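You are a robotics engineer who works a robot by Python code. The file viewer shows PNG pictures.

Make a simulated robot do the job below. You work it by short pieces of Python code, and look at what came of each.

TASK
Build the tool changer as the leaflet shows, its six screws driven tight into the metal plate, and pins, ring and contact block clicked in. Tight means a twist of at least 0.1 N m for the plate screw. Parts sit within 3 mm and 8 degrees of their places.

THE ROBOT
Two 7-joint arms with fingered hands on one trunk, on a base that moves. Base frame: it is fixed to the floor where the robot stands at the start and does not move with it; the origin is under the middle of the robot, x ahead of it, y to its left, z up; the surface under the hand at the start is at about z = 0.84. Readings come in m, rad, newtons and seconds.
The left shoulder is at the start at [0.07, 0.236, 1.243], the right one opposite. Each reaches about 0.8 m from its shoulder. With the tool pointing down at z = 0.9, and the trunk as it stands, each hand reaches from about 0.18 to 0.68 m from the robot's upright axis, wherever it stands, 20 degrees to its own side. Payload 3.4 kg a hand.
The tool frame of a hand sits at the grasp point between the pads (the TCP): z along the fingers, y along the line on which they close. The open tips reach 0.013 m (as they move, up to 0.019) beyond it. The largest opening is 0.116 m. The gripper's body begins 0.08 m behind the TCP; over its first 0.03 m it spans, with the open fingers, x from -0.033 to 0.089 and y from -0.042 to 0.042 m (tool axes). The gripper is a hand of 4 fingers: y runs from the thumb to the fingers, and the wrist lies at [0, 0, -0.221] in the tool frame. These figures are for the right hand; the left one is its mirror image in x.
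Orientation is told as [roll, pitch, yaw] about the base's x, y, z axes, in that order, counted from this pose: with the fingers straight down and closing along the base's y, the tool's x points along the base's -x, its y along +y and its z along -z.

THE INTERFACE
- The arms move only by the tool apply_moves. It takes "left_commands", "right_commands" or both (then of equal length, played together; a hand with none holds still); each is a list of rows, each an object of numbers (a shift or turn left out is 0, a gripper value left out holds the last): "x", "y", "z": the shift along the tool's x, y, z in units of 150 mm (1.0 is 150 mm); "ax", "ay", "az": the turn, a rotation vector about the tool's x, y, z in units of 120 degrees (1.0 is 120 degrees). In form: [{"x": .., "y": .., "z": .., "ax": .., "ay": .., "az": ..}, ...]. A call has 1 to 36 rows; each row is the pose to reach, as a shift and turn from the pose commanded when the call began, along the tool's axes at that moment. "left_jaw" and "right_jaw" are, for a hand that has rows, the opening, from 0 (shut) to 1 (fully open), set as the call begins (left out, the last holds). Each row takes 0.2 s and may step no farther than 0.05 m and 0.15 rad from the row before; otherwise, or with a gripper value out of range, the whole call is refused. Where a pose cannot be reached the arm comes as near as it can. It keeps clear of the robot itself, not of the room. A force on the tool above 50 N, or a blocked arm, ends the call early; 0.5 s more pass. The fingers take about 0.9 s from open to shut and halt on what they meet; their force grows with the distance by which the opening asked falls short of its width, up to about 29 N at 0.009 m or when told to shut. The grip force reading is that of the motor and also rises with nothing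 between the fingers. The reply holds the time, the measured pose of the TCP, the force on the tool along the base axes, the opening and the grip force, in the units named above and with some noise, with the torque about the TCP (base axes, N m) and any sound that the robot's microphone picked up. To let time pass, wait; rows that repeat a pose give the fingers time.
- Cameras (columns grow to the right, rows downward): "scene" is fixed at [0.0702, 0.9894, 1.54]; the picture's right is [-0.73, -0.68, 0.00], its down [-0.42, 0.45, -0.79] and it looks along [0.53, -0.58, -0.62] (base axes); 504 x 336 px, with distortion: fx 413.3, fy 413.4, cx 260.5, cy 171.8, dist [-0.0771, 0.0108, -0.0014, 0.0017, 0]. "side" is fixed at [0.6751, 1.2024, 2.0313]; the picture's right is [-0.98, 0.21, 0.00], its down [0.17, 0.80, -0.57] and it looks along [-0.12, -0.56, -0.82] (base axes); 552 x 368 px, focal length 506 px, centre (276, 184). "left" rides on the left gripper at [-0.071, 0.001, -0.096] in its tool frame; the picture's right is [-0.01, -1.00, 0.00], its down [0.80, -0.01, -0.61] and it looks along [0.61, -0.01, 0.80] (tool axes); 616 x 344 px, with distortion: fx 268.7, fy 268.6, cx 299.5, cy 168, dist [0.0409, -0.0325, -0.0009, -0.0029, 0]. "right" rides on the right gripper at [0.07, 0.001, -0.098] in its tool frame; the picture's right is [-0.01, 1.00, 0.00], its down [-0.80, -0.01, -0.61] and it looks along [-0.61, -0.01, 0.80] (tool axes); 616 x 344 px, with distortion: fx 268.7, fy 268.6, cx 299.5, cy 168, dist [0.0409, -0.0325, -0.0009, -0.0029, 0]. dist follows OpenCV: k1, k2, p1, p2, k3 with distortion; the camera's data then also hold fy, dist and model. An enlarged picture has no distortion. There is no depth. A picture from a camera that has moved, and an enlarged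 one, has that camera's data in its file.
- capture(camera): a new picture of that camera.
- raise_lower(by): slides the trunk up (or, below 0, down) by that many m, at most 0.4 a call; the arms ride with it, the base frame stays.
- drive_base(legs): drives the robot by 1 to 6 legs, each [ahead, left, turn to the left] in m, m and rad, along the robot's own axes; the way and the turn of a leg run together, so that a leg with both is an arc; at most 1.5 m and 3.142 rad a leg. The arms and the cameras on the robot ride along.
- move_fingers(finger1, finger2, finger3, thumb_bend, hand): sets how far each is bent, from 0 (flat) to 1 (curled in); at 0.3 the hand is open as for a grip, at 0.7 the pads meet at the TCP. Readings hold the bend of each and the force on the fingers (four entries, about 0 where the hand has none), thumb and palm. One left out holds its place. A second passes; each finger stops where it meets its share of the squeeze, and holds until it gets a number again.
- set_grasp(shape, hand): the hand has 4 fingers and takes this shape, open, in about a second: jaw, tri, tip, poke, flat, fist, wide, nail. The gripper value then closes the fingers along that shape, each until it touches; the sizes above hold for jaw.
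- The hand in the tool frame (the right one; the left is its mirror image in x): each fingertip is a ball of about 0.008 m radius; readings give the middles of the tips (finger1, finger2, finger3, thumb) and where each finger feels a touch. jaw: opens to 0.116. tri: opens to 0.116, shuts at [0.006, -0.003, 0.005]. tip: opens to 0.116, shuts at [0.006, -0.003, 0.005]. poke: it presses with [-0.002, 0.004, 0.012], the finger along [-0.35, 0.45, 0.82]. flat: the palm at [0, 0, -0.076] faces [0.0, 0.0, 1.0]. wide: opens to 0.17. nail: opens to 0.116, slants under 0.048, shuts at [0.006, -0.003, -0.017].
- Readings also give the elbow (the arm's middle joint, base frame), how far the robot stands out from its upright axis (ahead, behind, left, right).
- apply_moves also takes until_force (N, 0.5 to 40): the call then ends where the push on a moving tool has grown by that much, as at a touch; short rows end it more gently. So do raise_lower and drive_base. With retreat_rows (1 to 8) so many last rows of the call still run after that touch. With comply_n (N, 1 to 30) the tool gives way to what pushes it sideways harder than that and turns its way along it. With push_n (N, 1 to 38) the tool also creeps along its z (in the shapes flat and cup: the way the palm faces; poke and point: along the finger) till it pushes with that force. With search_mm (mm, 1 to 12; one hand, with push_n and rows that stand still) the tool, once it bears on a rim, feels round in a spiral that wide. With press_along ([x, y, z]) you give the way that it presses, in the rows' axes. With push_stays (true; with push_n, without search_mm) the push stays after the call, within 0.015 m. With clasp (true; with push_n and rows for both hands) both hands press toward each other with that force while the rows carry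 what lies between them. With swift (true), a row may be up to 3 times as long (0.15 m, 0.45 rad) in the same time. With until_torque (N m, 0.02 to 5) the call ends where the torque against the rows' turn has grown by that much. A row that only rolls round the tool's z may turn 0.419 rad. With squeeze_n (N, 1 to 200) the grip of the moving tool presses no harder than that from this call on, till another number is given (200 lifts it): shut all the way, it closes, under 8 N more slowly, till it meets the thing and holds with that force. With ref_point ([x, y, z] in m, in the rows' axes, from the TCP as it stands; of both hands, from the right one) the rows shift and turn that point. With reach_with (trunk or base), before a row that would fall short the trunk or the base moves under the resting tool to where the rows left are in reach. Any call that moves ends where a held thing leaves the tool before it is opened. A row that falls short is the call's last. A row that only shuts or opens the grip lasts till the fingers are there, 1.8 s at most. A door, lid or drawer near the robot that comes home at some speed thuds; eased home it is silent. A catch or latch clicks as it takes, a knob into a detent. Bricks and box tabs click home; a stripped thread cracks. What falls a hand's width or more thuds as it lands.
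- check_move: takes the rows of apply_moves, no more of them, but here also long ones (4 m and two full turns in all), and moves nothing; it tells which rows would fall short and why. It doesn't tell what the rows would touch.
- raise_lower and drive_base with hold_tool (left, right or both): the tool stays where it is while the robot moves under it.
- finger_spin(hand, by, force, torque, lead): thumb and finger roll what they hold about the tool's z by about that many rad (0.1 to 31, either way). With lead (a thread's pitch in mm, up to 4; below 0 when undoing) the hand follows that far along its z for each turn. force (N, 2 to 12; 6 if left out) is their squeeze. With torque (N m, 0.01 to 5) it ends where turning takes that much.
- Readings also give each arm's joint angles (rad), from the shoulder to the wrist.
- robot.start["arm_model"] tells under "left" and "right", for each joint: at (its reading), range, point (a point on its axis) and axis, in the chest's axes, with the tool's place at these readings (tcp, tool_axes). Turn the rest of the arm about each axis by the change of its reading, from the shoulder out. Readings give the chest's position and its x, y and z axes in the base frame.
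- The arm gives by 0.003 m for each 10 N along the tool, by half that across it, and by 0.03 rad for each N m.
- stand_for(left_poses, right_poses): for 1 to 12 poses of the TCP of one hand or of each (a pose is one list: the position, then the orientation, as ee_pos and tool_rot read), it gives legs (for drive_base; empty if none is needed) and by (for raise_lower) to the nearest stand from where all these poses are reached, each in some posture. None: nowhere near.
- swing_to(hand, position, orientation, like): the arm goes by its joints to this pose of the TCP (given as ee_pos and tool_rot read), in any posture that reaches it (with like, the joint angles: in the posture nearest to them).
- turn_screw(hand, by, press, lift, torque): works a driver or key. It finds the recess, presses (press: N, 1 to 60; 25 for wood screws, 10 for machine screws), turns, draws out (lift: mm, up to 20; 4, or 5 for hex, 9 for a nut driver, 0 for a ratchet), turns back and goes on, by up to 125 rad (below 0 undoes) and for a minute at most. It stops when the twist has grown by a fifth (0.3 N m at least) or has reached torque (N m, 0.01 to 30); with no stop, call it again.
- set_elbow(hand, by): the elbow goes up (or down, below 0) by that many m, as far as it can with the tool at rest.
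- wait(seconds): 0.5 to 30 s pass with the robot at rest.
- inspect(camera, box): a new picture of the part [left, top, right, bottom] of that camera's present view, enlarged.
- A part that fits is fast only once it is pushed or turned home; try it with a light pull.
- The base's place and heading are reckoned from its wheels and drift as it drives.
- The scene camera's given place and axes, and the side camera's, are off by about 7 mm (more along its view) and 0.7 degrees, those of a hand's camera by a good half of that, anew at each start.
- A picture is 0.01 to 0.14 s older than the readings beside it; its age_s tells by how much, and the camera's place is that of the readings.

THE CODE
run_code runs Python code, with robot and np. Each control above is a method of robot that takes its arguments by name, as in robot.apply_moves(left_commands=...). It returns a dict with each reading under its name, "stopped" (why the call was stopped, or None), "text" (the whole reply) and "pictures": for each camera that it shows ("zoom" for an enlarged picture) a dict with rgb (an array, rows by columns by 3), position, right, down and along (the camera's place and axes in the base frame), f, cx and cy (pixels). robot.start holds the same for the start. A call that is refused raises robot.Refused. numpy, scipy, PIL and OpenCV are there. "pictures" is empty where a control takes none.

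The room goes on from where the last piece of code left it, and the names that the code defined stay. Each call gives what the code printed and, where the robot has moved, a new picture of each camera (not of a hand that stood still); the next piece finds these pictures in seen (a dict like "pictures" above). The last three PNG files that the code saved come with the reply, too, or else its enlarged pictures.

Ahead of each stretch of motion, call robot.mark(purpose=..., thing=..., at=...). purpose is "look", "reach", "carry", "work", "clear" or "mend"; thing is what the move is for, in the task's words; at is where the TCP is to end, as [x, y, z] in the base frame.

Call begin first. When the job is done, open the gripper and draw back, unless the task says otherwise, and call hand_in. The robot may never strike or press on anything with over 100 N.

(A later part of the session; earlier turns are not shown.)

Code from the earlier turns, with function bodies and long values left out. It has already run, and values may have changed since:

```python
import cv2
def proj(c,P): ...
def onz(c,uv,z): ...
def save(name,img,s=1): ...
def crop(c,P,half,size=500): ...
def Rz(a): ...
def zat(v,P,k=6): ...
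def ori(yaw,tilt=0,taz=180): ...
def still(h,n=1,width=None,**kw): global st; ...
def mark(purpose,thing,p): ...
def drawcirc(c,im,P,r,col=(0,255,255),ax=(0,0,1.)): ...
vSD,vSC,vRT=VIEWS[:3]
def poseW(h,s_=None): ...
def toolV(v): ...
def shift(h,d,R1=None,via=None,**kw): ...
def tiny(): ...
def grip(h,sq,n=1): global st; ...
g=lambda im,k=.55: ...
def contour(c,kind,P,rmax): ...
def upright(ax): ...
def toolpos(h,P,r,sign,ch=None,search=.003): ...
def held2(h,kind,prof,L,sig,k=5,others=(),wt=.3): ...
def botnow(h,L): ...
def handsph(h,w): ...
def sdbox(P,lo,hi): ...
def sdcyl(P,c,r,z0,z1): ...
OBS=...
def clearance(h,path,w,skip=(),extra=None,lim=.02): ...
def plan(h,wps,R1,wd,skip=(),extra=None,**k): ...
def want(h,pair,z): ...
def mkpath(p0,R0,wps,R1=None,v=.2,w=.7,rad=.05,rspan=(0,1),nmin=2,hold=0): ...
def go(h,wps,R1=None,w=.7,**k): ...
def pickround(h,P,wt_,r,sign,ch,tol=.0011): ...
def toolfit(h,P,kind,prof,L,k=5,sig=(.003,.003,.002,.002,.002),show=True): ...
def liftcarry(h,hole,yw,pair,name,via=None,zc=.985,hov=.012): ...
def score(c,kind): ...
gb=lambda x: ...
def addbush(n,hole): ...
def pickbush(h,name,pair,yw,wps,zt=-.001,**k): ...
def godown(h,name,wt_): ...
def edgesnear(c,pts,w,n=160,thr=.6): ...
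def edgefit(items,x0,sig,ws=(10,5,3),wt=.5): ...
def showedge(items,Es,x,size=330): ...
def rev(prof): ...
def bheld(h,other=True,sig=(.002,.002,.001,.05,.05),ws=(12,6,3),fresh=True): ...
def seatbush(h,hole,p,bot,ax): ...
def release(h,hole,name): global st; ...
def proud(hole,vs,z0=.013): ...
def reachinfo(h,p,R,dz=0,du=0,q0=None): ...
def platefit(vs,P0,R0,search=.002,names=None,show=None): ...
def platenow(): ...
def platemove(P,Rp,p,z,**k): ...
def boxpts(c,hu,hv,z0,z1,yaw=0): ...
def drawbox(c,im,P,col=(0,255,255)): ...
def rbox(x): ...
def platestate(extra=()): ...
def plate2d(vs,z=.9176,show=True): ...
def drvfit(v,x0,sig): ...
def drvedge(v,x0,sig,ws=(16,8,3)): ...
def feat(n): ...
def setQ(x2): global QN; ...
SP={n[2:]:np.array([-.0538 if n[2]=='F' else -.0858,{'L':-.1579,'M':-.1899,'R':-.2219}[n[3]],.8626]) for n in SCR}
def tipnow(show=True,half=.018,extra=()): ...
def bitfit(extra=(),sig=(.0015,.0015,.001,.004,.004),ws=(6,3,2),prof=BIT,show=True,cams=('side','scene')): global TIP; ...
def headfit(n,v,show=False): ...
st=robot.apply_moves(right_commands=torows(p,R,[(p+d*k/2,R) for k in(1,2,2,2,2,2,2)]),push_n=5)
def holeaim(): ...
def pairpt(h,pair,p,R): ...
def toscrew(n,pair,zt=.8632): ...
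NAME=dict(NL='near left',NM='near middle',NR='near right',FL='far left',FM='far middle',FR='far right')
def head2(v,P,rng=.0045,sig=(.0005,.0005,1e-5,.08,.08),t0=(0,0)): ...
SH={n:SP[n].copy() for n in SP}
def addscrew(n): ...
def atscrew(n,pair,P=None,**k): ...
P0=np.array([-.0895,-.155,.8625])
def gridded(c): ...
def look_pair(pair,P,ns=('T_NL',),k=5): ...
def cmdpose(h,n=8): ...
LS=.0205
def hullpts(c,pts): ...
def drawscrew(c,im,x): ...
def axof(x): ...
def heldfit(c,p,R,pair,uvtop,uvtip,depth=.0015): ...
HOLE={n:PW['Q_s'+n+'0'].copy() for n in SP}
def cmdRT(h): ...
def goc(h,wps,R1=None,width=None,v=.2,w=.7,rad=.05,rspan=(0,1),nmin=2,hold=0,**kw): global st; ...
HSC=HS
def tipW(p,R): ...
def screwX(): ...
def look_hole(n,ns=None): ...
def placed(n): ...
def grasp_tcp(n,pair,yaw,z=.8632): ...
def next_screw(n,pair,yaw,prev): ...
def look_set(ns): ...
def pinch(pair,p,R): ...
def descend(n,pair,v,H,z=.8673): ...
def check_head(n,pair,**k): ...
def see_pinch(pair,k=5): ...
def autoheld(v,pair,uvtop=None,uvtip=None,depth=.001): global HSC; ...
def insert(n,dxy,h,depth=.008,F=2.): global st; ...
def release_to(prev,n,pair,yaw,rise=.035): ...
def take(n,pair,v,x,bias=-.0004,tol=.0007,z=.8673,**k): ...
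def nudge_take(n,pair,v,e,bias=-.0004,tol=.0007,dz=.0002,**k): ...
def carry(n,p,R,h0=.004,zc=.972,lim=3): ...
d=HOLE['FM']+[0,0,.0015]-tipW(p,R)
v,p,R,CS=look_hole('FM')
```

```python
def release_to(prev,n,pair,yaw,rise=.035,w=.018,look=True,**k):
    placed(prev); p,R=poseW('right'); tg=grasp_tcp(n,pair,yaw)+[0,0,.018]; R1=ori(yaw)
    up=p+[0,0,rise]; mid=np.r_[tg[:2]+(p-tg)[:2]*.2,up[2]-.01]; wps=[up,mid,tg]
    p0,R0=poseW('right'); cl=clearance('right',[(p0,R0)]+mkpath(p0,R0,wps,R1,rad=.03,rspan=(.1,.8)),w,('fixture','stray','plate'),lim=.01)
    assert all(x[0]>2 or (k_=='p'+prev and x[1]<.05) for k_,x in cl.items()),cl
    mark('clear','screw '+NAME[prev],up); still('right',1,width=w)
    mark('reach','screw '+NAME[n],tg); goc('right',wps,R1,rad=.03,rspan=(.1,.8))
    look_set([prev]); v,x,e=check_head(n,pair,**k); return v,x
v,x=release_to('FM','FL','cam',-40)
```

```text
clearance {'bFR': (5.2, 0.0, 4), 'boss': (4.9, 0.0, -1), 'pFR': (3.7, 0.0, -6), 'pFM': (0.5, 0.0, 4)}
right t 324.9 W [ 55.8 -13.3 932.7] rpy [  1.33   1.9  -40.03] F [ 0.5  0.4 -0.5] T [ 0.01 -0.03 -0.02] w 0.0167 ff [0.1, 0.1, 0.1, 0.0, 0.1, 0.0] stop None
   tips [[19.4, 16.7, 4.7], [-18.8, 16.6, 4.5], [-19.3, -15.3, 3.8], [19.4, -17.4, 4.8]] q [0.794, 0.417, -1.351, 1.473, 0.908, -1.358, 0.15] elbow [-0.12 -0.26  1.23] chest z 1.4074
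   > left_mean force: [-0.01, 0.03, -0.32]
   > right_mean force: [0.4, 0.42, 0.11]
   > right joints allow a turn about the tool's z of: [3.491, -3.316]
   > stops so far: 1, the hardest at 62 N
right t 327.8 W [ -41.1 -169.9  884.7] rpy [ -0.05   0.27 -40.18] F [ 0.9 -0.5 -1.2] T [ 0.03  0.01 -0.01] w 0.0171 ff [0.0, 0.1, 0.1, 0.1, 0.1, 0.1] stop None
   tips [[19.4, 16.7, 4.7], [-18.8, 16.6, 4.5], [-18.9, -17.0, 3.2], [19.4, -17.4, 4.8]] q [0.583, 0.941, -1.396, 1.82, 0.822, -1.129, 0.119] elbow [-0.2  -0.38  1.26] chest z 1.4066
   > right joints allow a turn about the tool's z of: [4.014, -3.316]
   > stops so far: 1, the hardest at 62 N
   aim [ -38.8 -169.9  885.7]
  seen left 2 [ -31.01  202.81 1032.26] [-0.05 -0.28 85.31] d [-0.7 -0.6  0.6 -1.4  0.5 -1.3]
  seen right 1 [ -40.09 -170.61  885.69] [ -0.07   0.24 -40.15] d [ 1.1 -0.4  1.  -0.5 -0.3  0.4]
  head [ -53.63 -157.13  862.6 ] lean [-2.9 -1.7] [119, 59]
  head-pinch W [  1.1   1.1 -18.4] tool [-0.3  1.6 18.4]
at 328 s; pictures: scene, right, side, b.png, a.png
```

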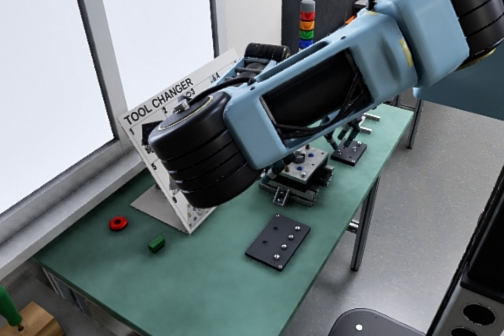

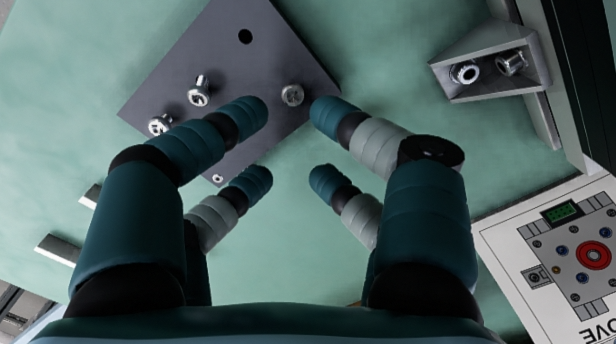

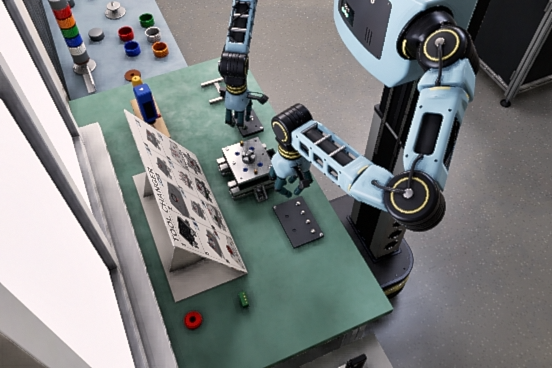

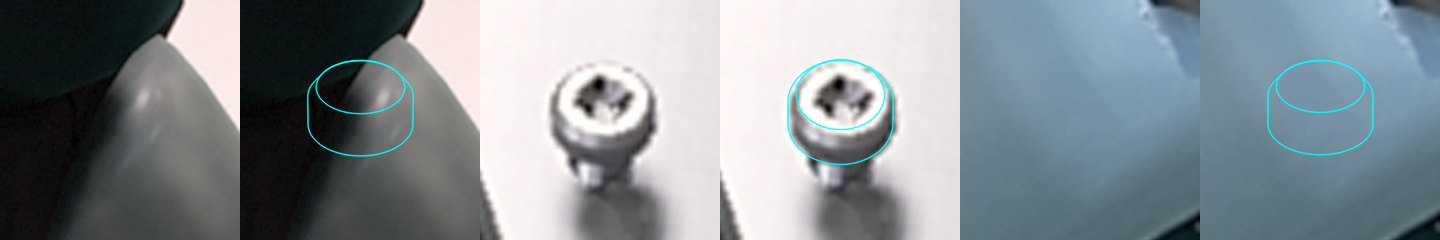

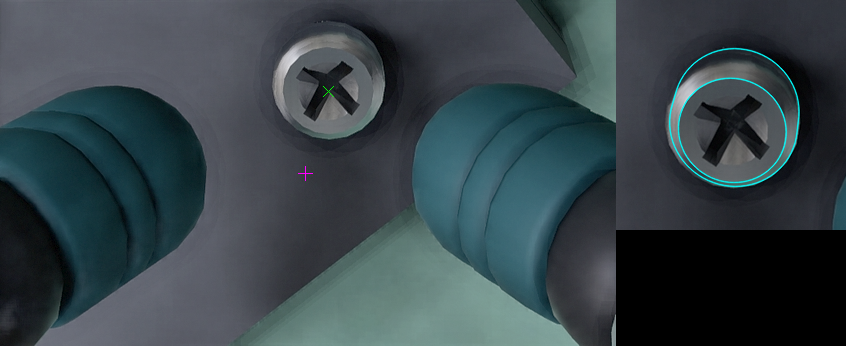

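```python
def fixz(v,e,pair,z=.8675):
    p,R=toolV(v); dz=(p[2]-z)*.7; e=e.copy(); e[0]+=dz*(.5 if pair=='cam' else .87); e[2]-=dz; print('  corrected',np.round(e*1000,1)); return e
def pinch_lift(n,pair):
    grip('right',3); T=np.array(st['right_fingertips']); gap=T[0,1]-T[3,1] if pair=='cam' else T[1,1]-T[2,1]; print('gap',gap)
    v,p,R,c=see_pinch(pair)
    if .0215<gap<.0275:
        mark('carry','screw '+NAME[n],p+[0,0,.02]); shift('right',[0,0,.02],None,v=.04,nmin=4); OBS.pop('s'+n,None); v,p,R,c=see_pinch(pair,6)
    return v
def take(n,pair,v,x,bias=-.0004,tol=.0007,z=.8674,**k):
    p,R=toolV(v); descend(n,pair,v,x[:3]-R[:,0]*bias-R[:,1]*.0005,z); v,x,e=check_head(n,pair,**k); e=fixz(v,e,pair)
    if abs(e[0]-bias)>tol or abs(e[1]-.0005)>.0018: print('NOT CENTRED'); return v,e
    return pinch_lift(n,pair),None
def nudge_take(n,pair,v,e,bias=-.0004,tol=.0007,dz=.0,**k):
    p,R=toolV(v); d=R@np.array([(e[0]-bias)*.85,(e[1]-.0005)*.7,0]); d[2]=dz; mark('reach','screw '+NAME[n],p+d); shift('right',d,None,v=.02,nmin=2)
    v,x,e=check_head(n,pair,**k); e=fixz(v,e,pair)
    if abs(e[0]-bias)>tol or abs(e[1]-.0005)>.0018: print('NOT CENTRED'); return v,e
    return pinch_lift(n,pair),None
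v,e=take('FL','cam',v,x)
```

```text
shift [  0.5   1.  -18.3]
right t 329.3 W [ -37.8 -168.4  868.8] rpy [ -0.12   0.3  -40.17] F [ 0.1 -0.4 -0.1] T [ 0.04 -0.01 -0.02] w 0.0171 ff [0.0, 0.0, 0.0, 0.0, 0.1, 0.1] stop None
   tips [[19.4, 16.7, 4.7], [-18.8, 16.6, 4.5], [-18.9, -17.0, 3.2], [19.4, -17.4, 4.8]] q [0.569, 0.901, -1.403, 1.754, 0.808, -1.1, 0.106] elbow [-0.2  -0.37  1.25] chest z 1.4066
   > right joints allow a turn about the tool's z of: [4.014, -3.491]
   > stops so far: 1, the hardest at 62 N
  seen right 0 [ -37.75 -168.41  868.8 ] [ -0.12   0.3  -40.17] d [0. 0. 0. 0. 0. 0.]
  head [ -53.22 -157.34  862.6 ] lean [-2.7 -1.4] [112, 71]
  head-pinch W [-0.8 -1.3 -1.6] tool [-0.3 -1.5  1.6]
  corrected [ 0.2 -1.5  0.6]
NOT CENTRED
at 329 s; pictures: scene, right, side, a.png
```

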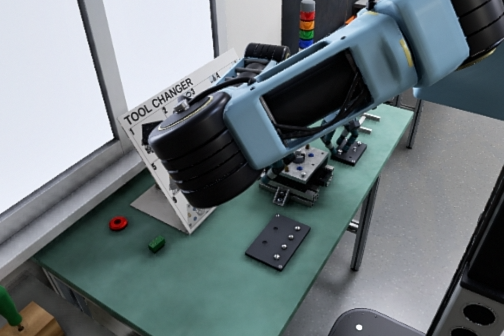

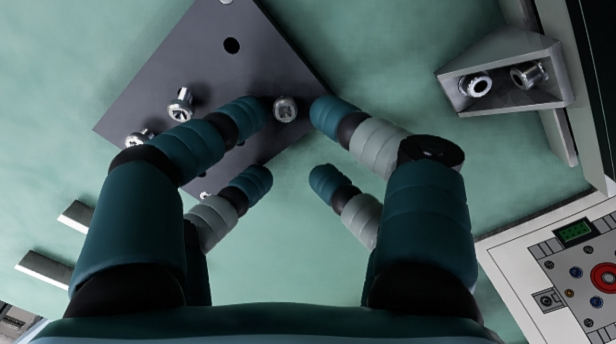

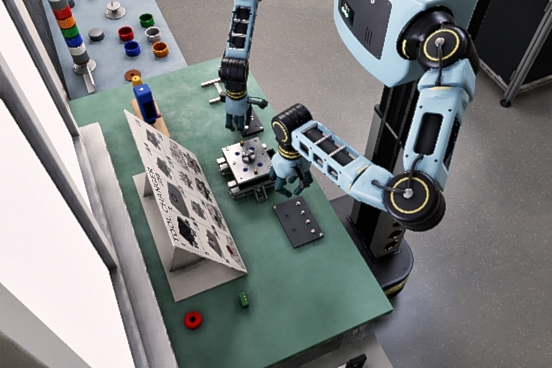

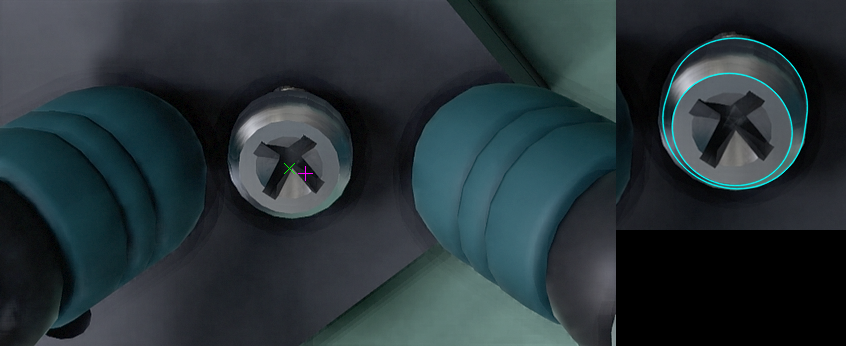

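```python
v,e=nudge_take('FL','cam',v,np.array([.0001,-.0015,0]),dz=-.0006)
```

```text
right t 330.1 W [ -39.3 -169.5  866.9] rpy [ -0.17   0.32 -40.13] F [-0.6  0.6  0.7] T [-0.02  0.01 -0.01] w 0.0171 ff [0.1, 0.0, 0.1, 0.1, 0.0, 0.1] stop None
   tips [[19.4, 16.7, 4.7], [-18.8, 16.6, 4.5], [-18.9, -17.0, 3.2], [19.4, -17.4, 4.8]] q [0.565, 0.902, -1.403, 1.754, 0.806, -1.094, 0.106] elbow [-0.2  -0.37  1.25] chest z 1.4066
   > right joints allow a turn about the tool's z of: [4.014, -3.491]
   > stops so far: 1, the hardest at 62 N
  seen right 0 [ -39.28 -169.53  866.88] [ -0.17   0.32 -40.13] d [0. 0. 0. 0. 0. 0.]
  head [ -53.9  -156.99  862.6 ] lean [-1.8 -1.1] [96, 76]
  head-pinch W [0.1 0.2 0.4] tool [ 0.   0.2 -0.4]
  corrected [-0.2  0.2  0.1]
right t 331.3 W [ -39.7 -169.2  866.6] rpy [ -0.18   0.34 -40.12] F [-1.   0.4  0.5] T [0.02 0.05 0.03] w 0.0024 ff [1.9, 0.0, 0.0, 0.0, 2.3, 0.0] stop None
   tips [[19.2, 12.7, 5.3], [-18.3, 6.1, 4.7], [-20.0, -7.1, 4.5], [19.3, -11.1, 5.1]] q [0.565, 0.902, -1.405, 1.754, 0.805, -1.094, 0.108] elbow [-0.2  -0.38  1.25] chest z 1.4066
   > left_mean force: [-0.2, -0.02, 0.12]
   > right_mean force: [-0.04, -0.15, 0.69]
   > right_touch: [[0.0188, 0.0067, 0.0049], -, -, [0.018, -0.0051, 0.0058]]
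   > right joints allow a turn about the tool's z of: [4.014, -3.491]
   > stops so far: 1, the hardest at 62 N
gap 0.0238
right t 332.6 W [ -40.8 -170.4  887.4] rpy [ -0.13   0.27 -40.26] F [ 0.2 -0.1  0.3] T [-0.03  0.01 -0.02] w 0.0031 ff [3.6, 0.0, 0.0, 0.1, 3.5, 0.1] stop None
   tips [[19.2, 12.7, 5.3], [-18.6, 6.7, 4.7], [-18.9, -6.8, 4.5], [19.3, -9.6, 4.4]] q [0.579, 0.942, -1.389, 1.826, 0.82, -1.133, 0.119] elbow [-0.21 -0.38  1.25] chest z 1.4066
   > right_touch: [[0.0184, 0.0075, 0.0055], -, -, [0.019, -0.0031, 0.0054]]
   > right joints allow a turn about the tool's z of: [4.014, -3.316]
   > stops so far: 1, the hardest at 62 N
at 333 s; pictures: scene, right, side, a.png
```

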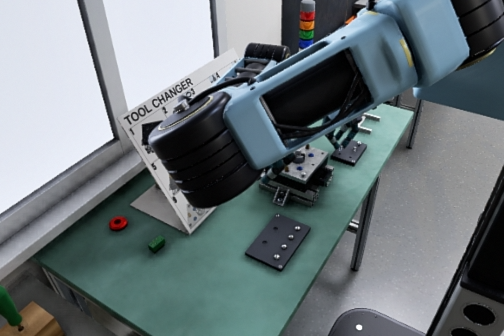

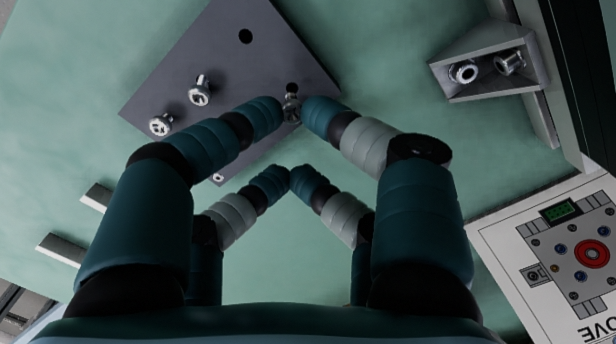

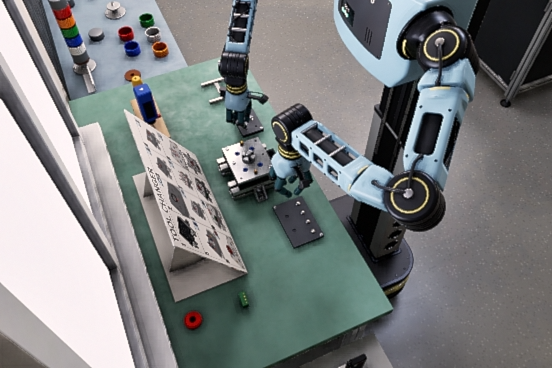

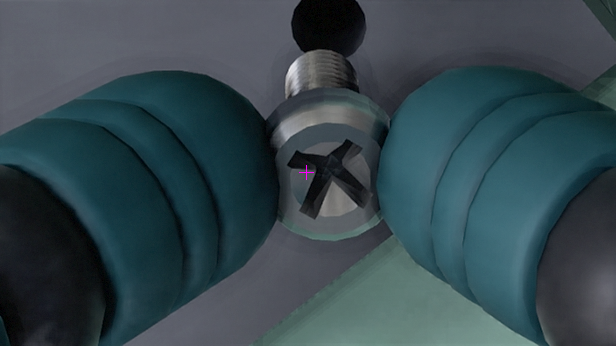

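```python
p,R=autoheld(v,'cam',[328,179],[320,82]); carry('FL',p,R,zc=.982,h0=.0035,lim=6)
v,p,R,CS=look_hole('FL')
```

```text
top [19.2  1.6  3.8] tip [18.   0.5 24.2] lean 4.5
  clearance {'rod': (14.4, 0.66, 21), 'bFL': (13.5, 1.0, 4), 'pFM': (14.2, 1.0, -1)}
right t 336.3 W [ 56.   40.6 944.3] rpy [  3.32   3.63 -40.1 ] F [-0.3  0.8 -0.5] T [ 0.02  0.02 -0.02] w 0.0031 ff [3.4, 0.0, 0.0, 0.0, 3.4, 0.1] stop None
   tips [[19.2, 12.7, 5.3], [-18.6, 6.7, 4.7], [-18.9, -6.8, 4.5], [18.8, -9.7, 3.0]] q [0.806, 0.288, -1.337, 1.407, 0.904, -1.368, 0.187] elbow [-0.11 -0.23  1.22] chest z 1.4068
   > right_touch: [[0.0189, 0.0075, 0.0051], -, -, [0.0185, -0.0036, 0.0061]]
   > right joints allow a turn about the tool's z of: [3.316, -3.316]
   > stops so far: 1, the hardest at 62 N
   aim [ 57.3  39.8 944.2]
  seen right 2 [ 55.72  40.2  944.59] [  3.31   3.65 -40.07] d [-0.2 -0.4  0.3 -0.1  0.3  0.6]
  seen left 2 [ -31.31  203.89 1032.11] [-0.03 -0.21 85.41] d [ 0.3 -0.1  0.1 -0.2 -0.3  0.2]
  tip-hole [-1.6  0.5  4. ] lean [ 0.1 -0.3]
at 336 s; pictures: scene, right, side, b.png, a.png
```

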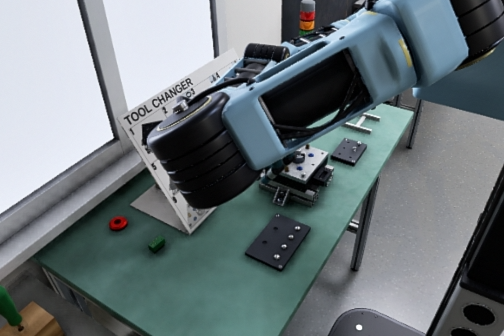

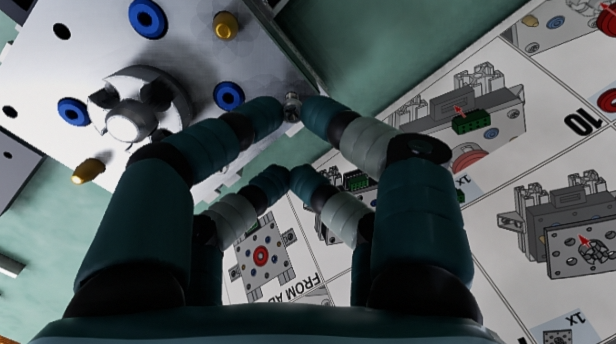

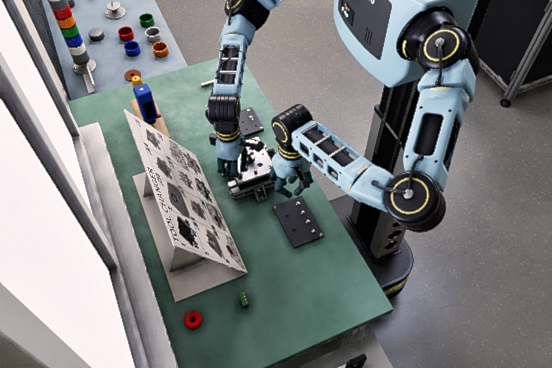

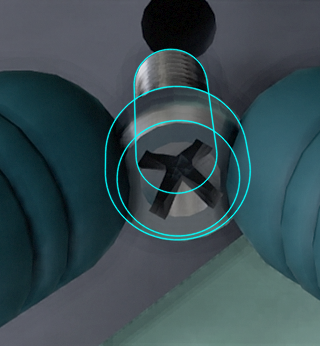

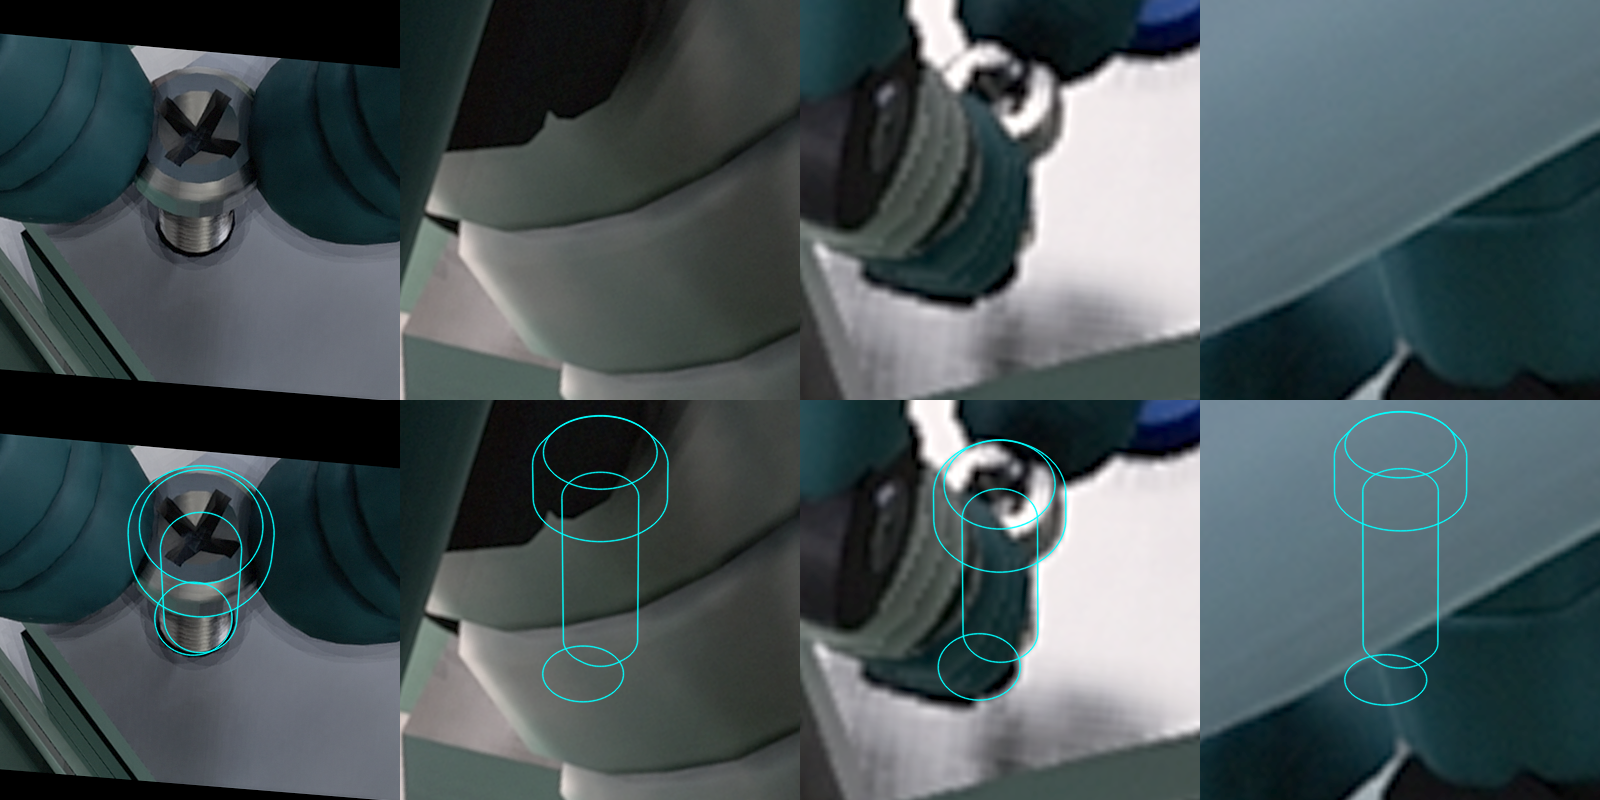

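```python
insert('FL',[.0011,-.0006],.0034,depth=.0078)
v,p,R,CS=look_hole('FL')
```

```text
right t 337.8 W [ 58.5  38.8 933.7] rpy [  3.19   3.67 -40.15] F [ 0.3 -0.4  0.3] T [-0.01 -0.02 -0.02] w 0.0031 ff [3.4, 0.1, 0.1, 0.0, 3.4, 0.1] stop None
   tips [[19.2, 12.7, 5.3], [-18.6, 6.7, 4.7], [-18.9, -6.8, 4.5], [18.8, -9.7, 3.0]] q [0.799, 0.274, -1.34, 1.361, 0.899, -1.342, 0.166] elbow [-0.11 -0.23  1.22] chest z 1.4068
   > right_touch: [[0.0197, 0.0072, 0.0052], -, -, [0.0187, -0.0049, 0.0066]]
   > right joints allow a turn about the tool's z of: [3.316, -3.316]
   > stops so far: 1, the hardest at 62 N
  seen right 1 [ 58.32  39.07 933.64] [  3.19   3.67 -40.17] d [-0.2  0.2 -0.1  0.1 -0.  -0.3]
  seen left 2 [ -31.35  203.81 1032.11] [-0.03 -0.21 85.4 ] d [ 0.3 -0.1  0.1 -0.2 -0.3  0.2]
  tip-hole [ 0.9 -0.7 -6.9] lean [ 0.2 -0.2]
at 338 s; pictures: scene, right, side, a.png
```

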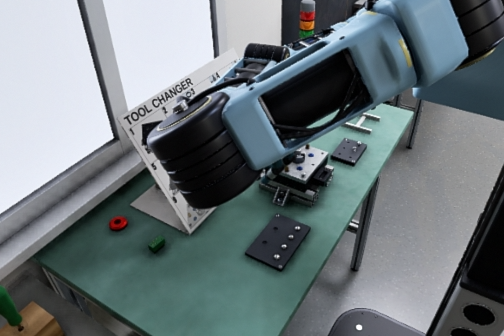

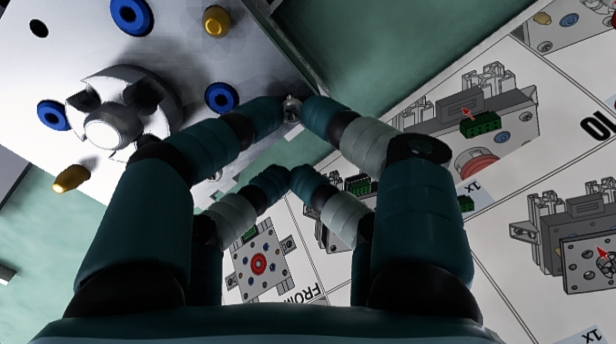

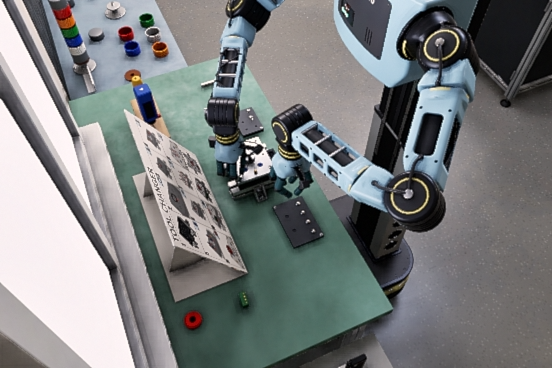

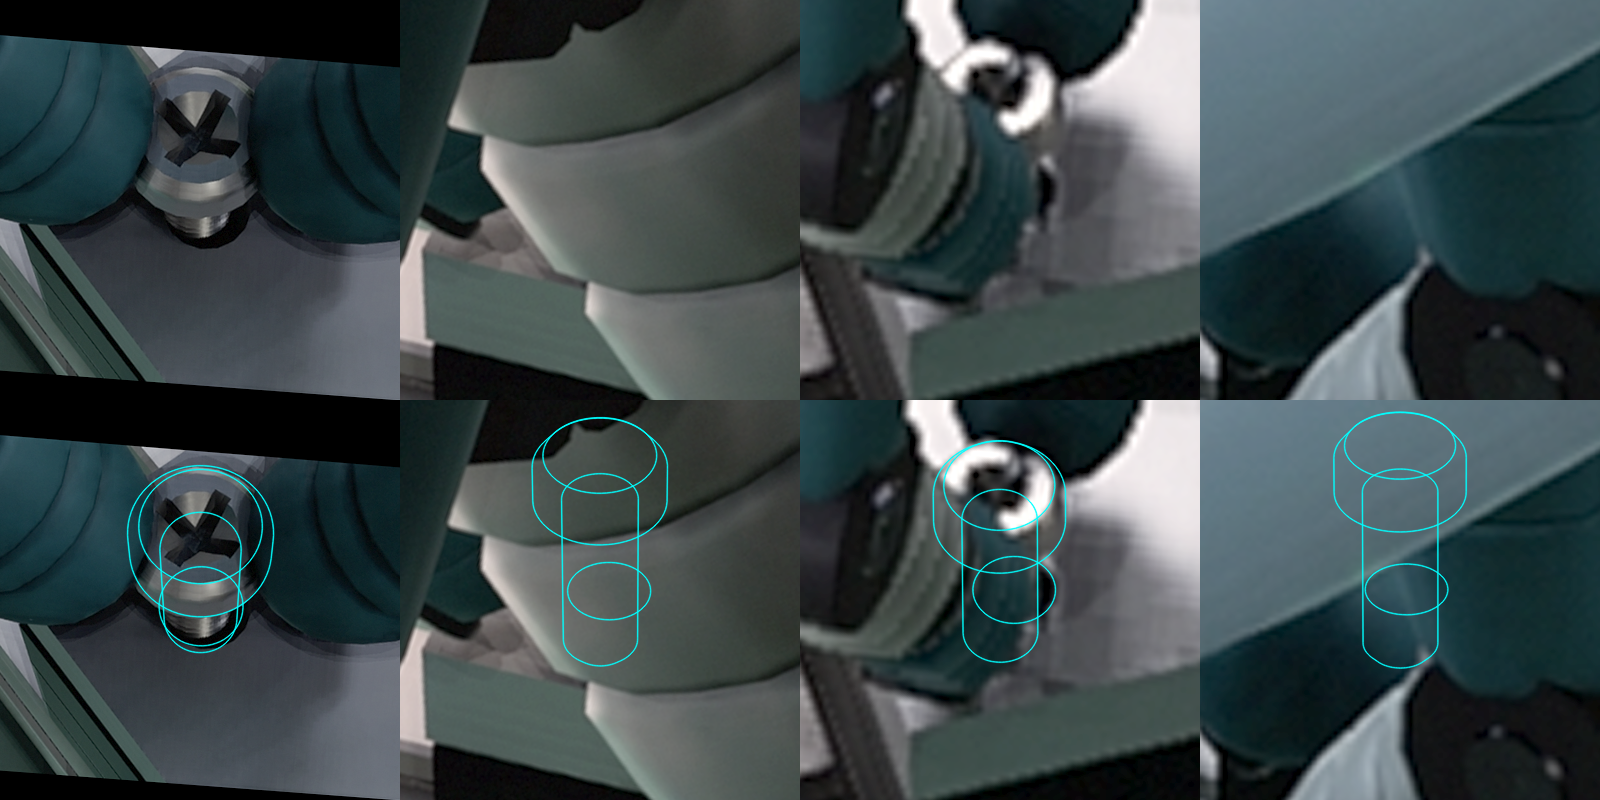

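```python
SH['NM']=np.array([-.0823,-.1942,.8635])
v,x=release_to('FL','NM','far',-50,rise=.052,t0=(.25,.22),sig=(.001,.001,1e-5,.15,.15))
P0=SH['NM']; CS=[crop(zat(u,P0,6),P0,.014,420) for u in (v,vSD,vSC)]
def gridded(c,n):
    im=g(c['rgb'],.7).copy()
    for k in range(0,420,50): cv2.line(im,(k,0),(k,6),(255,255,0)); cv2.line(im,(0,k),(6,k),(255,255,0))
    drawcirc(c,im,np.r_[SP[n][:2],.8532],.0032); return im
save('c.png',np.hstack([gridded(c,'NM') for c in CS]))
```

```text
clearance {'bFL': (2.0, 0.0, 4), 'pFM': (4.2, 0.0, -6), 'pFL': (1.3, 0.0, 4)}
Traceback (most recent call last):
  File "code185", line 3, in <module>
    v,x=release_to('FL','NM','far',-50,rise=.052,t0=(.25,.22),sig=(.001,.001,1e-5,.15,.15))
        ~~~~~~~~~~^^^^^^^^^^^^^^^^^^^^^^^^^^^^^^^^^^^^^^^^^^^^^^^^^^^^^^^^^^^^^^^^^^^^^^^^^
  File "code180", line 6, in release_to
    assert all(x[0]>2 or (k_=='p'+prev and x[1]<.05) for k_,x in cl.items()),cl
           ~~~^^^^^^^^^^^^^^^^^^^^^^^^^^^^^^^^^^^^^^^^^^^^^^^^^^^^^^^^^^^^^^
AssertionError: {'bFL': (2.0, 0.0, 4), 'pFM': (4.2, 0.0, -6), 'pFL': (1.3, 0.0, 4)}
at 338 s; pictures: none, as the robot has not moved
```

```python
v,x=release_to('FL','NM','far',-50,rise=.052,w=.017,t0=(.25,.22),sig=(.001,.001,1e-5,.15,.15))
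P0=SH['NM']; CS=[crop(zat(u,P0,6),P0,.014,420) for u in (v,vSD,vSC)]
def gridded(c,n):
    im=g(c['rgb'],.7).copy()
    for k in range(0,420,50): cv2.line(im,(k,0),(k,6),(255,255,0)); cv2.line(im,(0,k),(6,k),(255,255,0))
    drawcirc(c,im,np.r_[SP[n][:2],.8532],.0032); return im
save('c.png',np.hstack([gridded(c,'NM') for c in CS]))
```

```text
clearance {'bFL': (2.3, 0.0, 4), 'pFM': (4.5, 0.0, -6), 'pFL': (0.9, 0.0, 4)}
right t 338.8 W [ 58.8  38.9 933.9] rpy [  3.2    3.64 -40.14] F [-0.1 -0.1  0.2] T [-0.01  0.    0.02] w 0.0169 ff [0.0, 0.1, 0.0, 0.0, 0.1, 0.1] stop None
   tips [[19.1, 17.6, 5.0], [-19.0, 16.1, 5.5], [-19.1, -16.8, 4.5], [19.1, -17.0, 5.4]] q [0.799, 0.272, -1.34, 1.361, 0.899, -1.342, 0.166] elbow [-0.11 -0.23  1.22] chest z 1.4068
   > left_mean force: [0.03, 0.06, -0.11]
   > right_mean force: [-0.06, 0.06, -0.04]
   > right joints allow a turn about the tool's z of: [3.316, -3.316]
   > stops so far: 1, the hardest at 62 N
right t 342.3 W [ -95.2 -179.9  887.7] rpy [ -0.24   0.13 -50.12] F [-0.2  0.3 -0.2] T [ 0.01  0.02 -0.02] w 0.0172 ff [0.1, 0.0, 0.0, 0.0, 0.0, 0.0] stop None
   tips [[19.1, 17.6, 5.0], [-19.0, 16.1, 5.5], [-19.1, -16.8, 4.5], [19.1, -17.0, 5.4]] q [0.489, 1.056, -1.422, 1.983, 0.71, -1.096, 0.396] elbow [-0.23 -0.4   1.27] chest z 1.4057
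   > right joints allow a turn about the tool's z of: [3.84, -3.84]
   > stops so far: 1, the hardest at 62 N
   aim [ -94.3 -179.2  885.7]
  seen left 2 [ -31.16  203.32 1033.28] [ 0.01 -0.39 85.39] d [-0.3 -0.1 -0.   0.1  0.4 -1.2]
  seen right 2 [ -95.15 -179.74  887.03] [ -0.24   0.17 -50.15] d [-0.   0.2 -0.7  0.4  0.5 -0.6]
  head [ -82.31 -192.99  863.5 ] lean [ 14.7 -13.1] [148, 66]
  head-pinch W [  0.6   1.5 -18.5] tool [ 0.7  1.5 18.5]
at 342 s; pictures: scene, right, side, b.png, a.png, c.png
```

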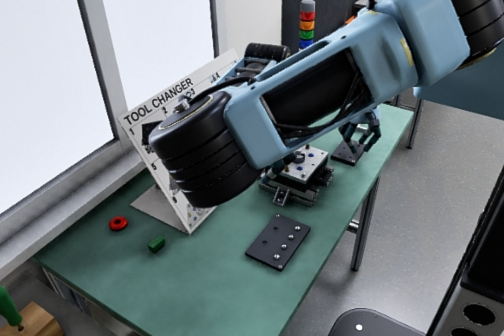

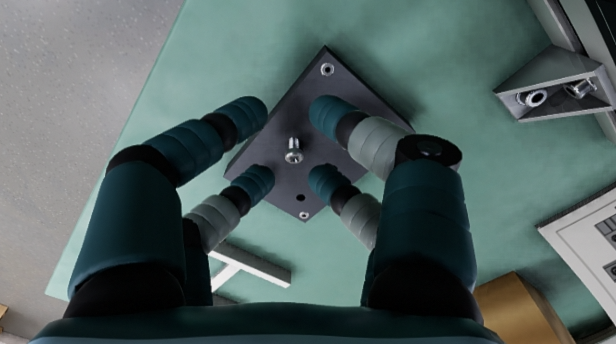

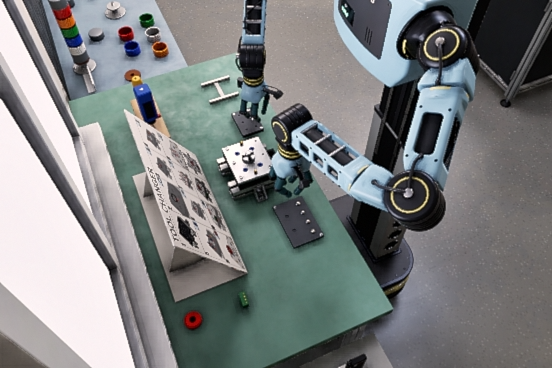

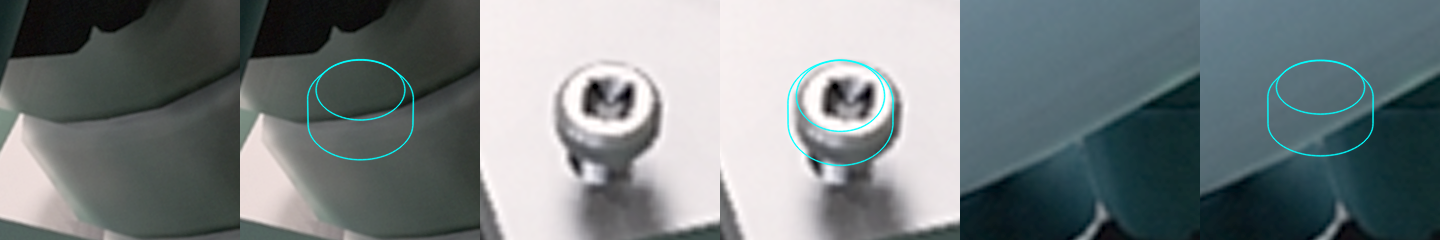

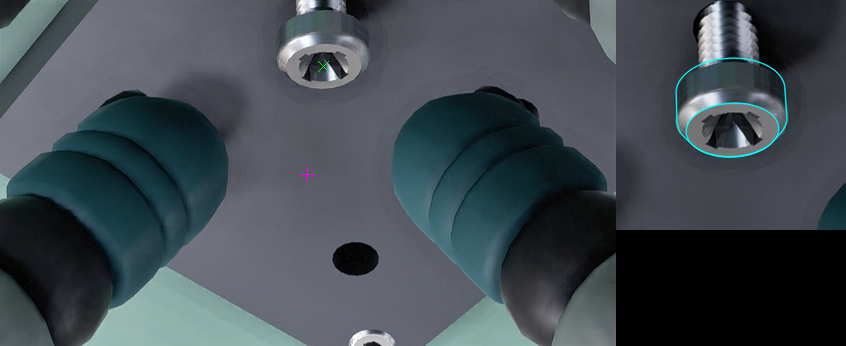

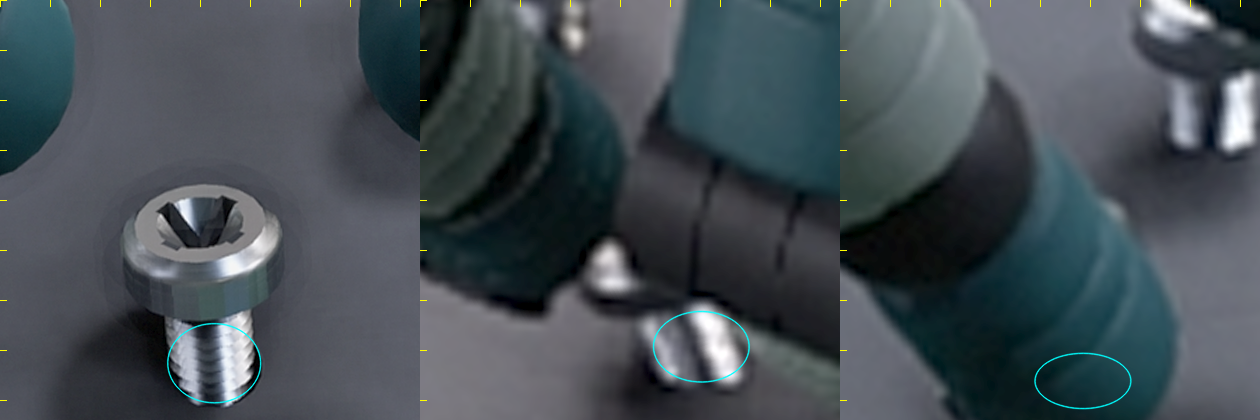

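```python
SH['NM']=np.array([-.08265,-.1926,.8641]); KW=dict(t0=(.229,.257),sig=(.0007,.0007,1e-5,.05,.05))
x,_=head2(v,SH['NM'],**KW)
v,e=take('NM','far',v,x,bias=-.0006,z=.8677,**KW)
```

```text
head [ -82.53 -192.64  864.1 ] lean [ 14.7 -13.3] [133, 67]
  shift [ -0.4   2.  -19.3]
right t 343.4 W [ -94.4 -176.9  867.9] rpy [ -0.26   0.22 -50.09] F [-0.7  0.5  0.2] T [0.02 0.01 0.02] w 0.0173 ff [0.9, 0.0, 0.0, 0.1, 0.0, 0.1] stop None
   tips [[19.1, 15.6, 4.9], [-19.0, 16.1, 5.5], [-19.1, -16.8, 4.5], [19.1, -17.0, 5.4]] q [0.471, 1.009, -1.433, 1.909, 0.689, -1.065, 0.389] elbow [-0.23 -0.39  1.26] chest z 1.4058
   > right_touch: [[0.0166, 0.0175, 0.0142], -, -, -]
   > right joints allow a turn about the tool's z of: [3.84, -3.84]
   > stops so far: 1, the hardest at 62 N
  seen right 1 [ -94.74 -176.99  867.74] [ -0.26   0.22 -50.1 ] d [-0.3 -0.1 -0.2  0.   0.1 -0.2]
  head [ -82.55 -192.6   864.1 ] lean [ 15. -13.] [132, 67]
  head-pinch W [-0.1 -0.9  1.4] tool [-0.6 -0.6 -1.4]
  corrected [-0.5 -0.6 -1.6]
right t 344.8 W [ -94.7 -176.9  867.9] rpy [ -0.23   0.08 -50.1 ] F [ 0.5 -0.6  3.8] T [-0.09 -0.08  0.01] w 0.0012 ff [0.1, 6.5, 5.7, 0.0, 0.1, 0.1] stop None
   tips [[18.7, 4.2, 4.7], [-18.9, 10.0, 4.8], [-19.1, -12.9, 4.7], [18.4, -6.2, 4.1]] q [0.469, 1.009, -1.433, 1.909, 0.686, -1.065, 0.393] elbow [-0.23 -0.39  1.26] chest z 1.4058
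   > left_mean force: [0.07, -0.06, -0.27]
   > right_mean force: [-0.07, 0.06, 1.98]
   > right_touch: [-, [-0.0183, 0.0076, 0.0081], [-0.0187, -0.008, 0.0079], -]
   > right joints allow a turn about the tool's z of: [3.84, -3.84]
   > stops so far: 1, the hardest at 62 N
gap 0.0229
right t 346.1 W [ -94.9 -176.9  887.4] rpy [ -0.28   0.18 -50.11] F [ 0.5  0.5 -0.4] T [-0.01 -0.02  0.02] w 0.0005 ff [0.0, 3.9, 3.9, 0.0, 0.0, 0.0] stop None
   tips [[18.7, 4.2, 4.7], [-18.9, 10.0, 4.8], [-19.1, -12.9, 4.7], [18.4, -6.2, 4.1]] q [0.483, 1.049, -1.417, 1.981, 0.707, -1.101, 0.396] elbow [-0.23 -0.4   1.27] chest z 1.4057
   > right_touch: [-, [-0.018, 0.0041, 0.0057], [-0.018, -0.0058, 0.0054], -]
   > right joints allow a turn about the tool's z of: [3.84, -3.84]
   > stops so far: 1, the hardest at 62 N
at 346 s; pictures: scene, right, side, a.png
```

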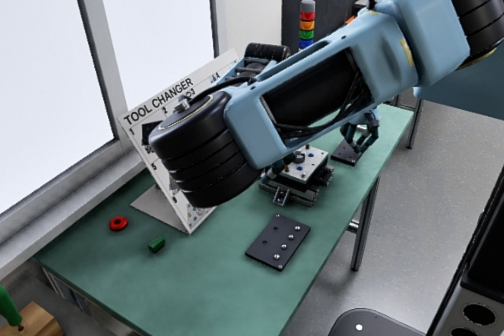

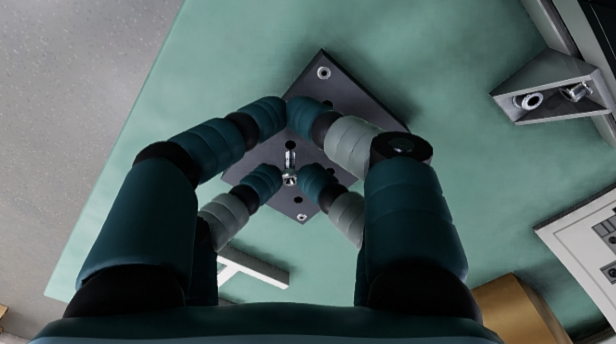

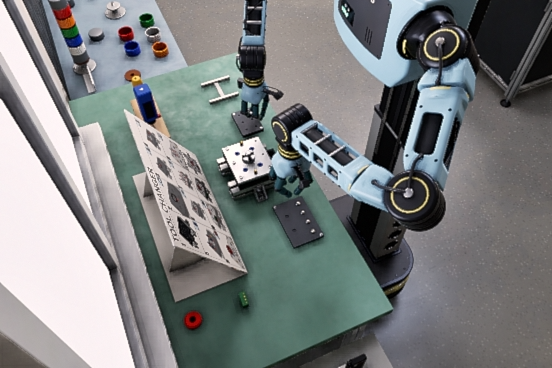

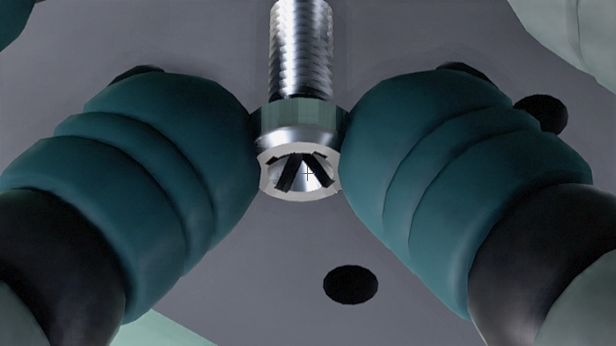

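```python
p,R=toolV(v); pp=pinch('far',p,R); c=zat(v,pp-[0,0,.008],6); im=g(c['rgb'],.7)
x=heldfit(c,p,R,'far',proj(c,onz(zat(v,pp,6),[300,171],pp[2])),proj(c,onz(zat(v,pp,6),[301,14],pp[2]-.018)),.0013); drawscrew(c,im,x); a=axof(x)
HSC=dict(top=R.T@(x[:3]-p),ax=R.T@a); print(np.round(HSC['top']*1000,1),np.round((HSC['top']-HSC['ax']*LS)*1000,1),np.degrees(np.arccos(a[2])))
save('a.png',np.hstack([g(c['rgb'],.7)[:,150:470],im[:,150:470]]))
```

```text
[-18.4  -0.6   4.1] [-15.8  -1.   24.5] 7.5107165280263235
at 346 s; pictures: a.png
```

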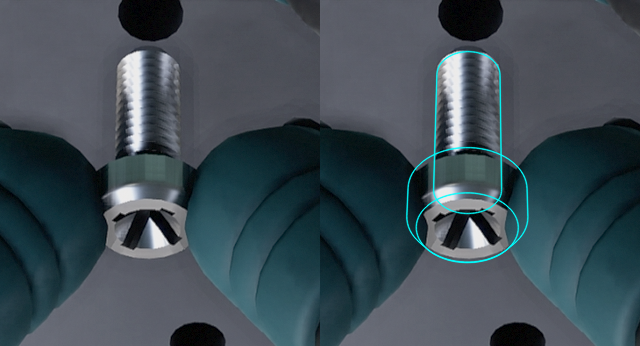

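```python
x=heldfit(c,p,R,'far',proj(c,onz(zat(v,pp,6),[300,171],pp[2])),proj(c,onz(zat(v,pp,6),[301,8],pp[2]-.018)),.0013); a=axof(x)
HSC=dict(top=R.T@(x[:3]-p),ax=R.T@a); print(np.round(HSC['top']*1000,1),np.round((HSC['top']-HSC['ax']*LS)*1000,1),np.degrees(np.arccos(a[2])))
OBS['socket']=lambda P:sdbox(P,[-.087,-.026,.875],[-.055,.026,.900])
def carry(n,p,R,h0=.004,zc=.972,lim=3,turn=0,dry=False):
    R1=Rz(turn)@upright(R@HSC['ax'])@R; tg=HOLE[n]+[0,0,h0]-R1@(HSC['top']-HSC['ax']*LS); d=(tg-p)[:2]; e=d/np.linalg.norm(d)
    wps=[np.r_[p[:2]+e*.02,zc],np.r_[tg[:2]-e*.010,zc],tg]
    cl=clearance('right',[(p,R)]+mkpath(p,R,wps,R1,rad=.03,rspan=(.05,.8)),.008,('fixture','stray','plate'),screwX()); assert all(x[0]>lim for x in cl.values())
    print('at the end of the feed:'); clearance('right',[(tg,R1),(tg-[0,0,h0+.008],R1)],.016,('stray',),lim=.008)
    if dry: plan('right',wps,R1,.008,rad=.03,rspan=(.05,.8)); return
    mark('carry','screw '+NAME[n],tg); goc('right',wps,R1,rad=.03,rspan=(.05,.8),v=.16)
carry('NM',p,R,zc=.962,turn=30,dry=True); tiny()
```

```text
[-18.4  -0.6   4.1] [-15.1  -0.9  24.4] 9.657614835666156
  clearance {'bNL': (18.9, 1.0, 4), 'boss': (13.2, 1.0, 4), 'sNR': (19.1, 0.0, 4)}
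at the end of the feed:
  clearance {'fixture': (3.7, 1.0, 4), 'plate': (3.7, 1.0, 4)}
  clearance {'fixture': (15.7, 1.0, 4), 'bNL': (18.9, 1.0, 4), 'boss': (13.2, 1.0, 4), 'sNR': (19.1, 0.0, 4), 'plate': (15.7, 1.0, 4)}
   9 rows every row is in reach
at 346 s; pictures: scene, side, t.png
```

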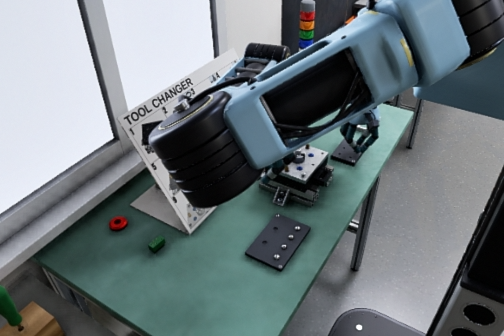

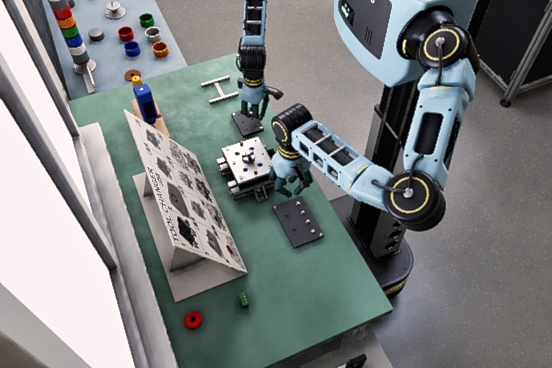

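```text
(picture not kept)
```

```python
carry('NM',p,R,zc=.962,turn=30,h0=.0035)
v,p,R,CS=look_hole('NM')
```

```text
clearance {'bNL': (18.5, 1.0, 4), 'boss': (13.1, 1.0, 4), 'sNR': (19.1, 0.0, 4)}
at the end of the feed:
  clearance {'fixture': (3.7, 1.0, 4), 'plate': (3.7, 1.0, 4)}
right t 349.1 W [-60.    7.2 941.6] rpy [  0.69  -8.94 -20.3 ] F [ 0.6  0.1 -0.5] T [ 0.    0.01 -0.03] w 0.0003 ff [0.1, 3.8, 3.8, 0.1, 0.0, 0.1] stop None
   tips [[18.7, 4.2, 4.7], [-18.9, 10.0, 4.8], [-19.1, -12.9, 4.7], [18.4, -6.2, 4.1]] q [0.653, 0.483, -1.52, 1.925, 0.52, -1.522, 0.232] elbow [-0.15 -0.28  1.21] chest z 1.4066
   > right_touch: [-, [-0.0182, 0.0038, 0.0056], [-0.0182, -0.0059, 0.0061], -]
   > right joints allow a turn about the tool's z of: [3.665, -4.014]
   > stops so far: 1, the hardest at 62 N
   aim [-60.3   7.5 942.7]
  seen right 1 [-59.21   7.18 942.21] [  0.69  -8.95 -20.3 ] d [ 0.8  0.2  0.6  0.  -0.2  0. ]
  seen left 1 [ -31.16  204.07 1032.73] [-0.07 -0.26 85.36] d [-0.5  0.1 -0.2  0.4  0.5 -0.8]
  tip-hole [ 0.9 -0.4  2.9] lean [0.5 0.1]
at 349 s; pictures: scene, right, side, a.png
```

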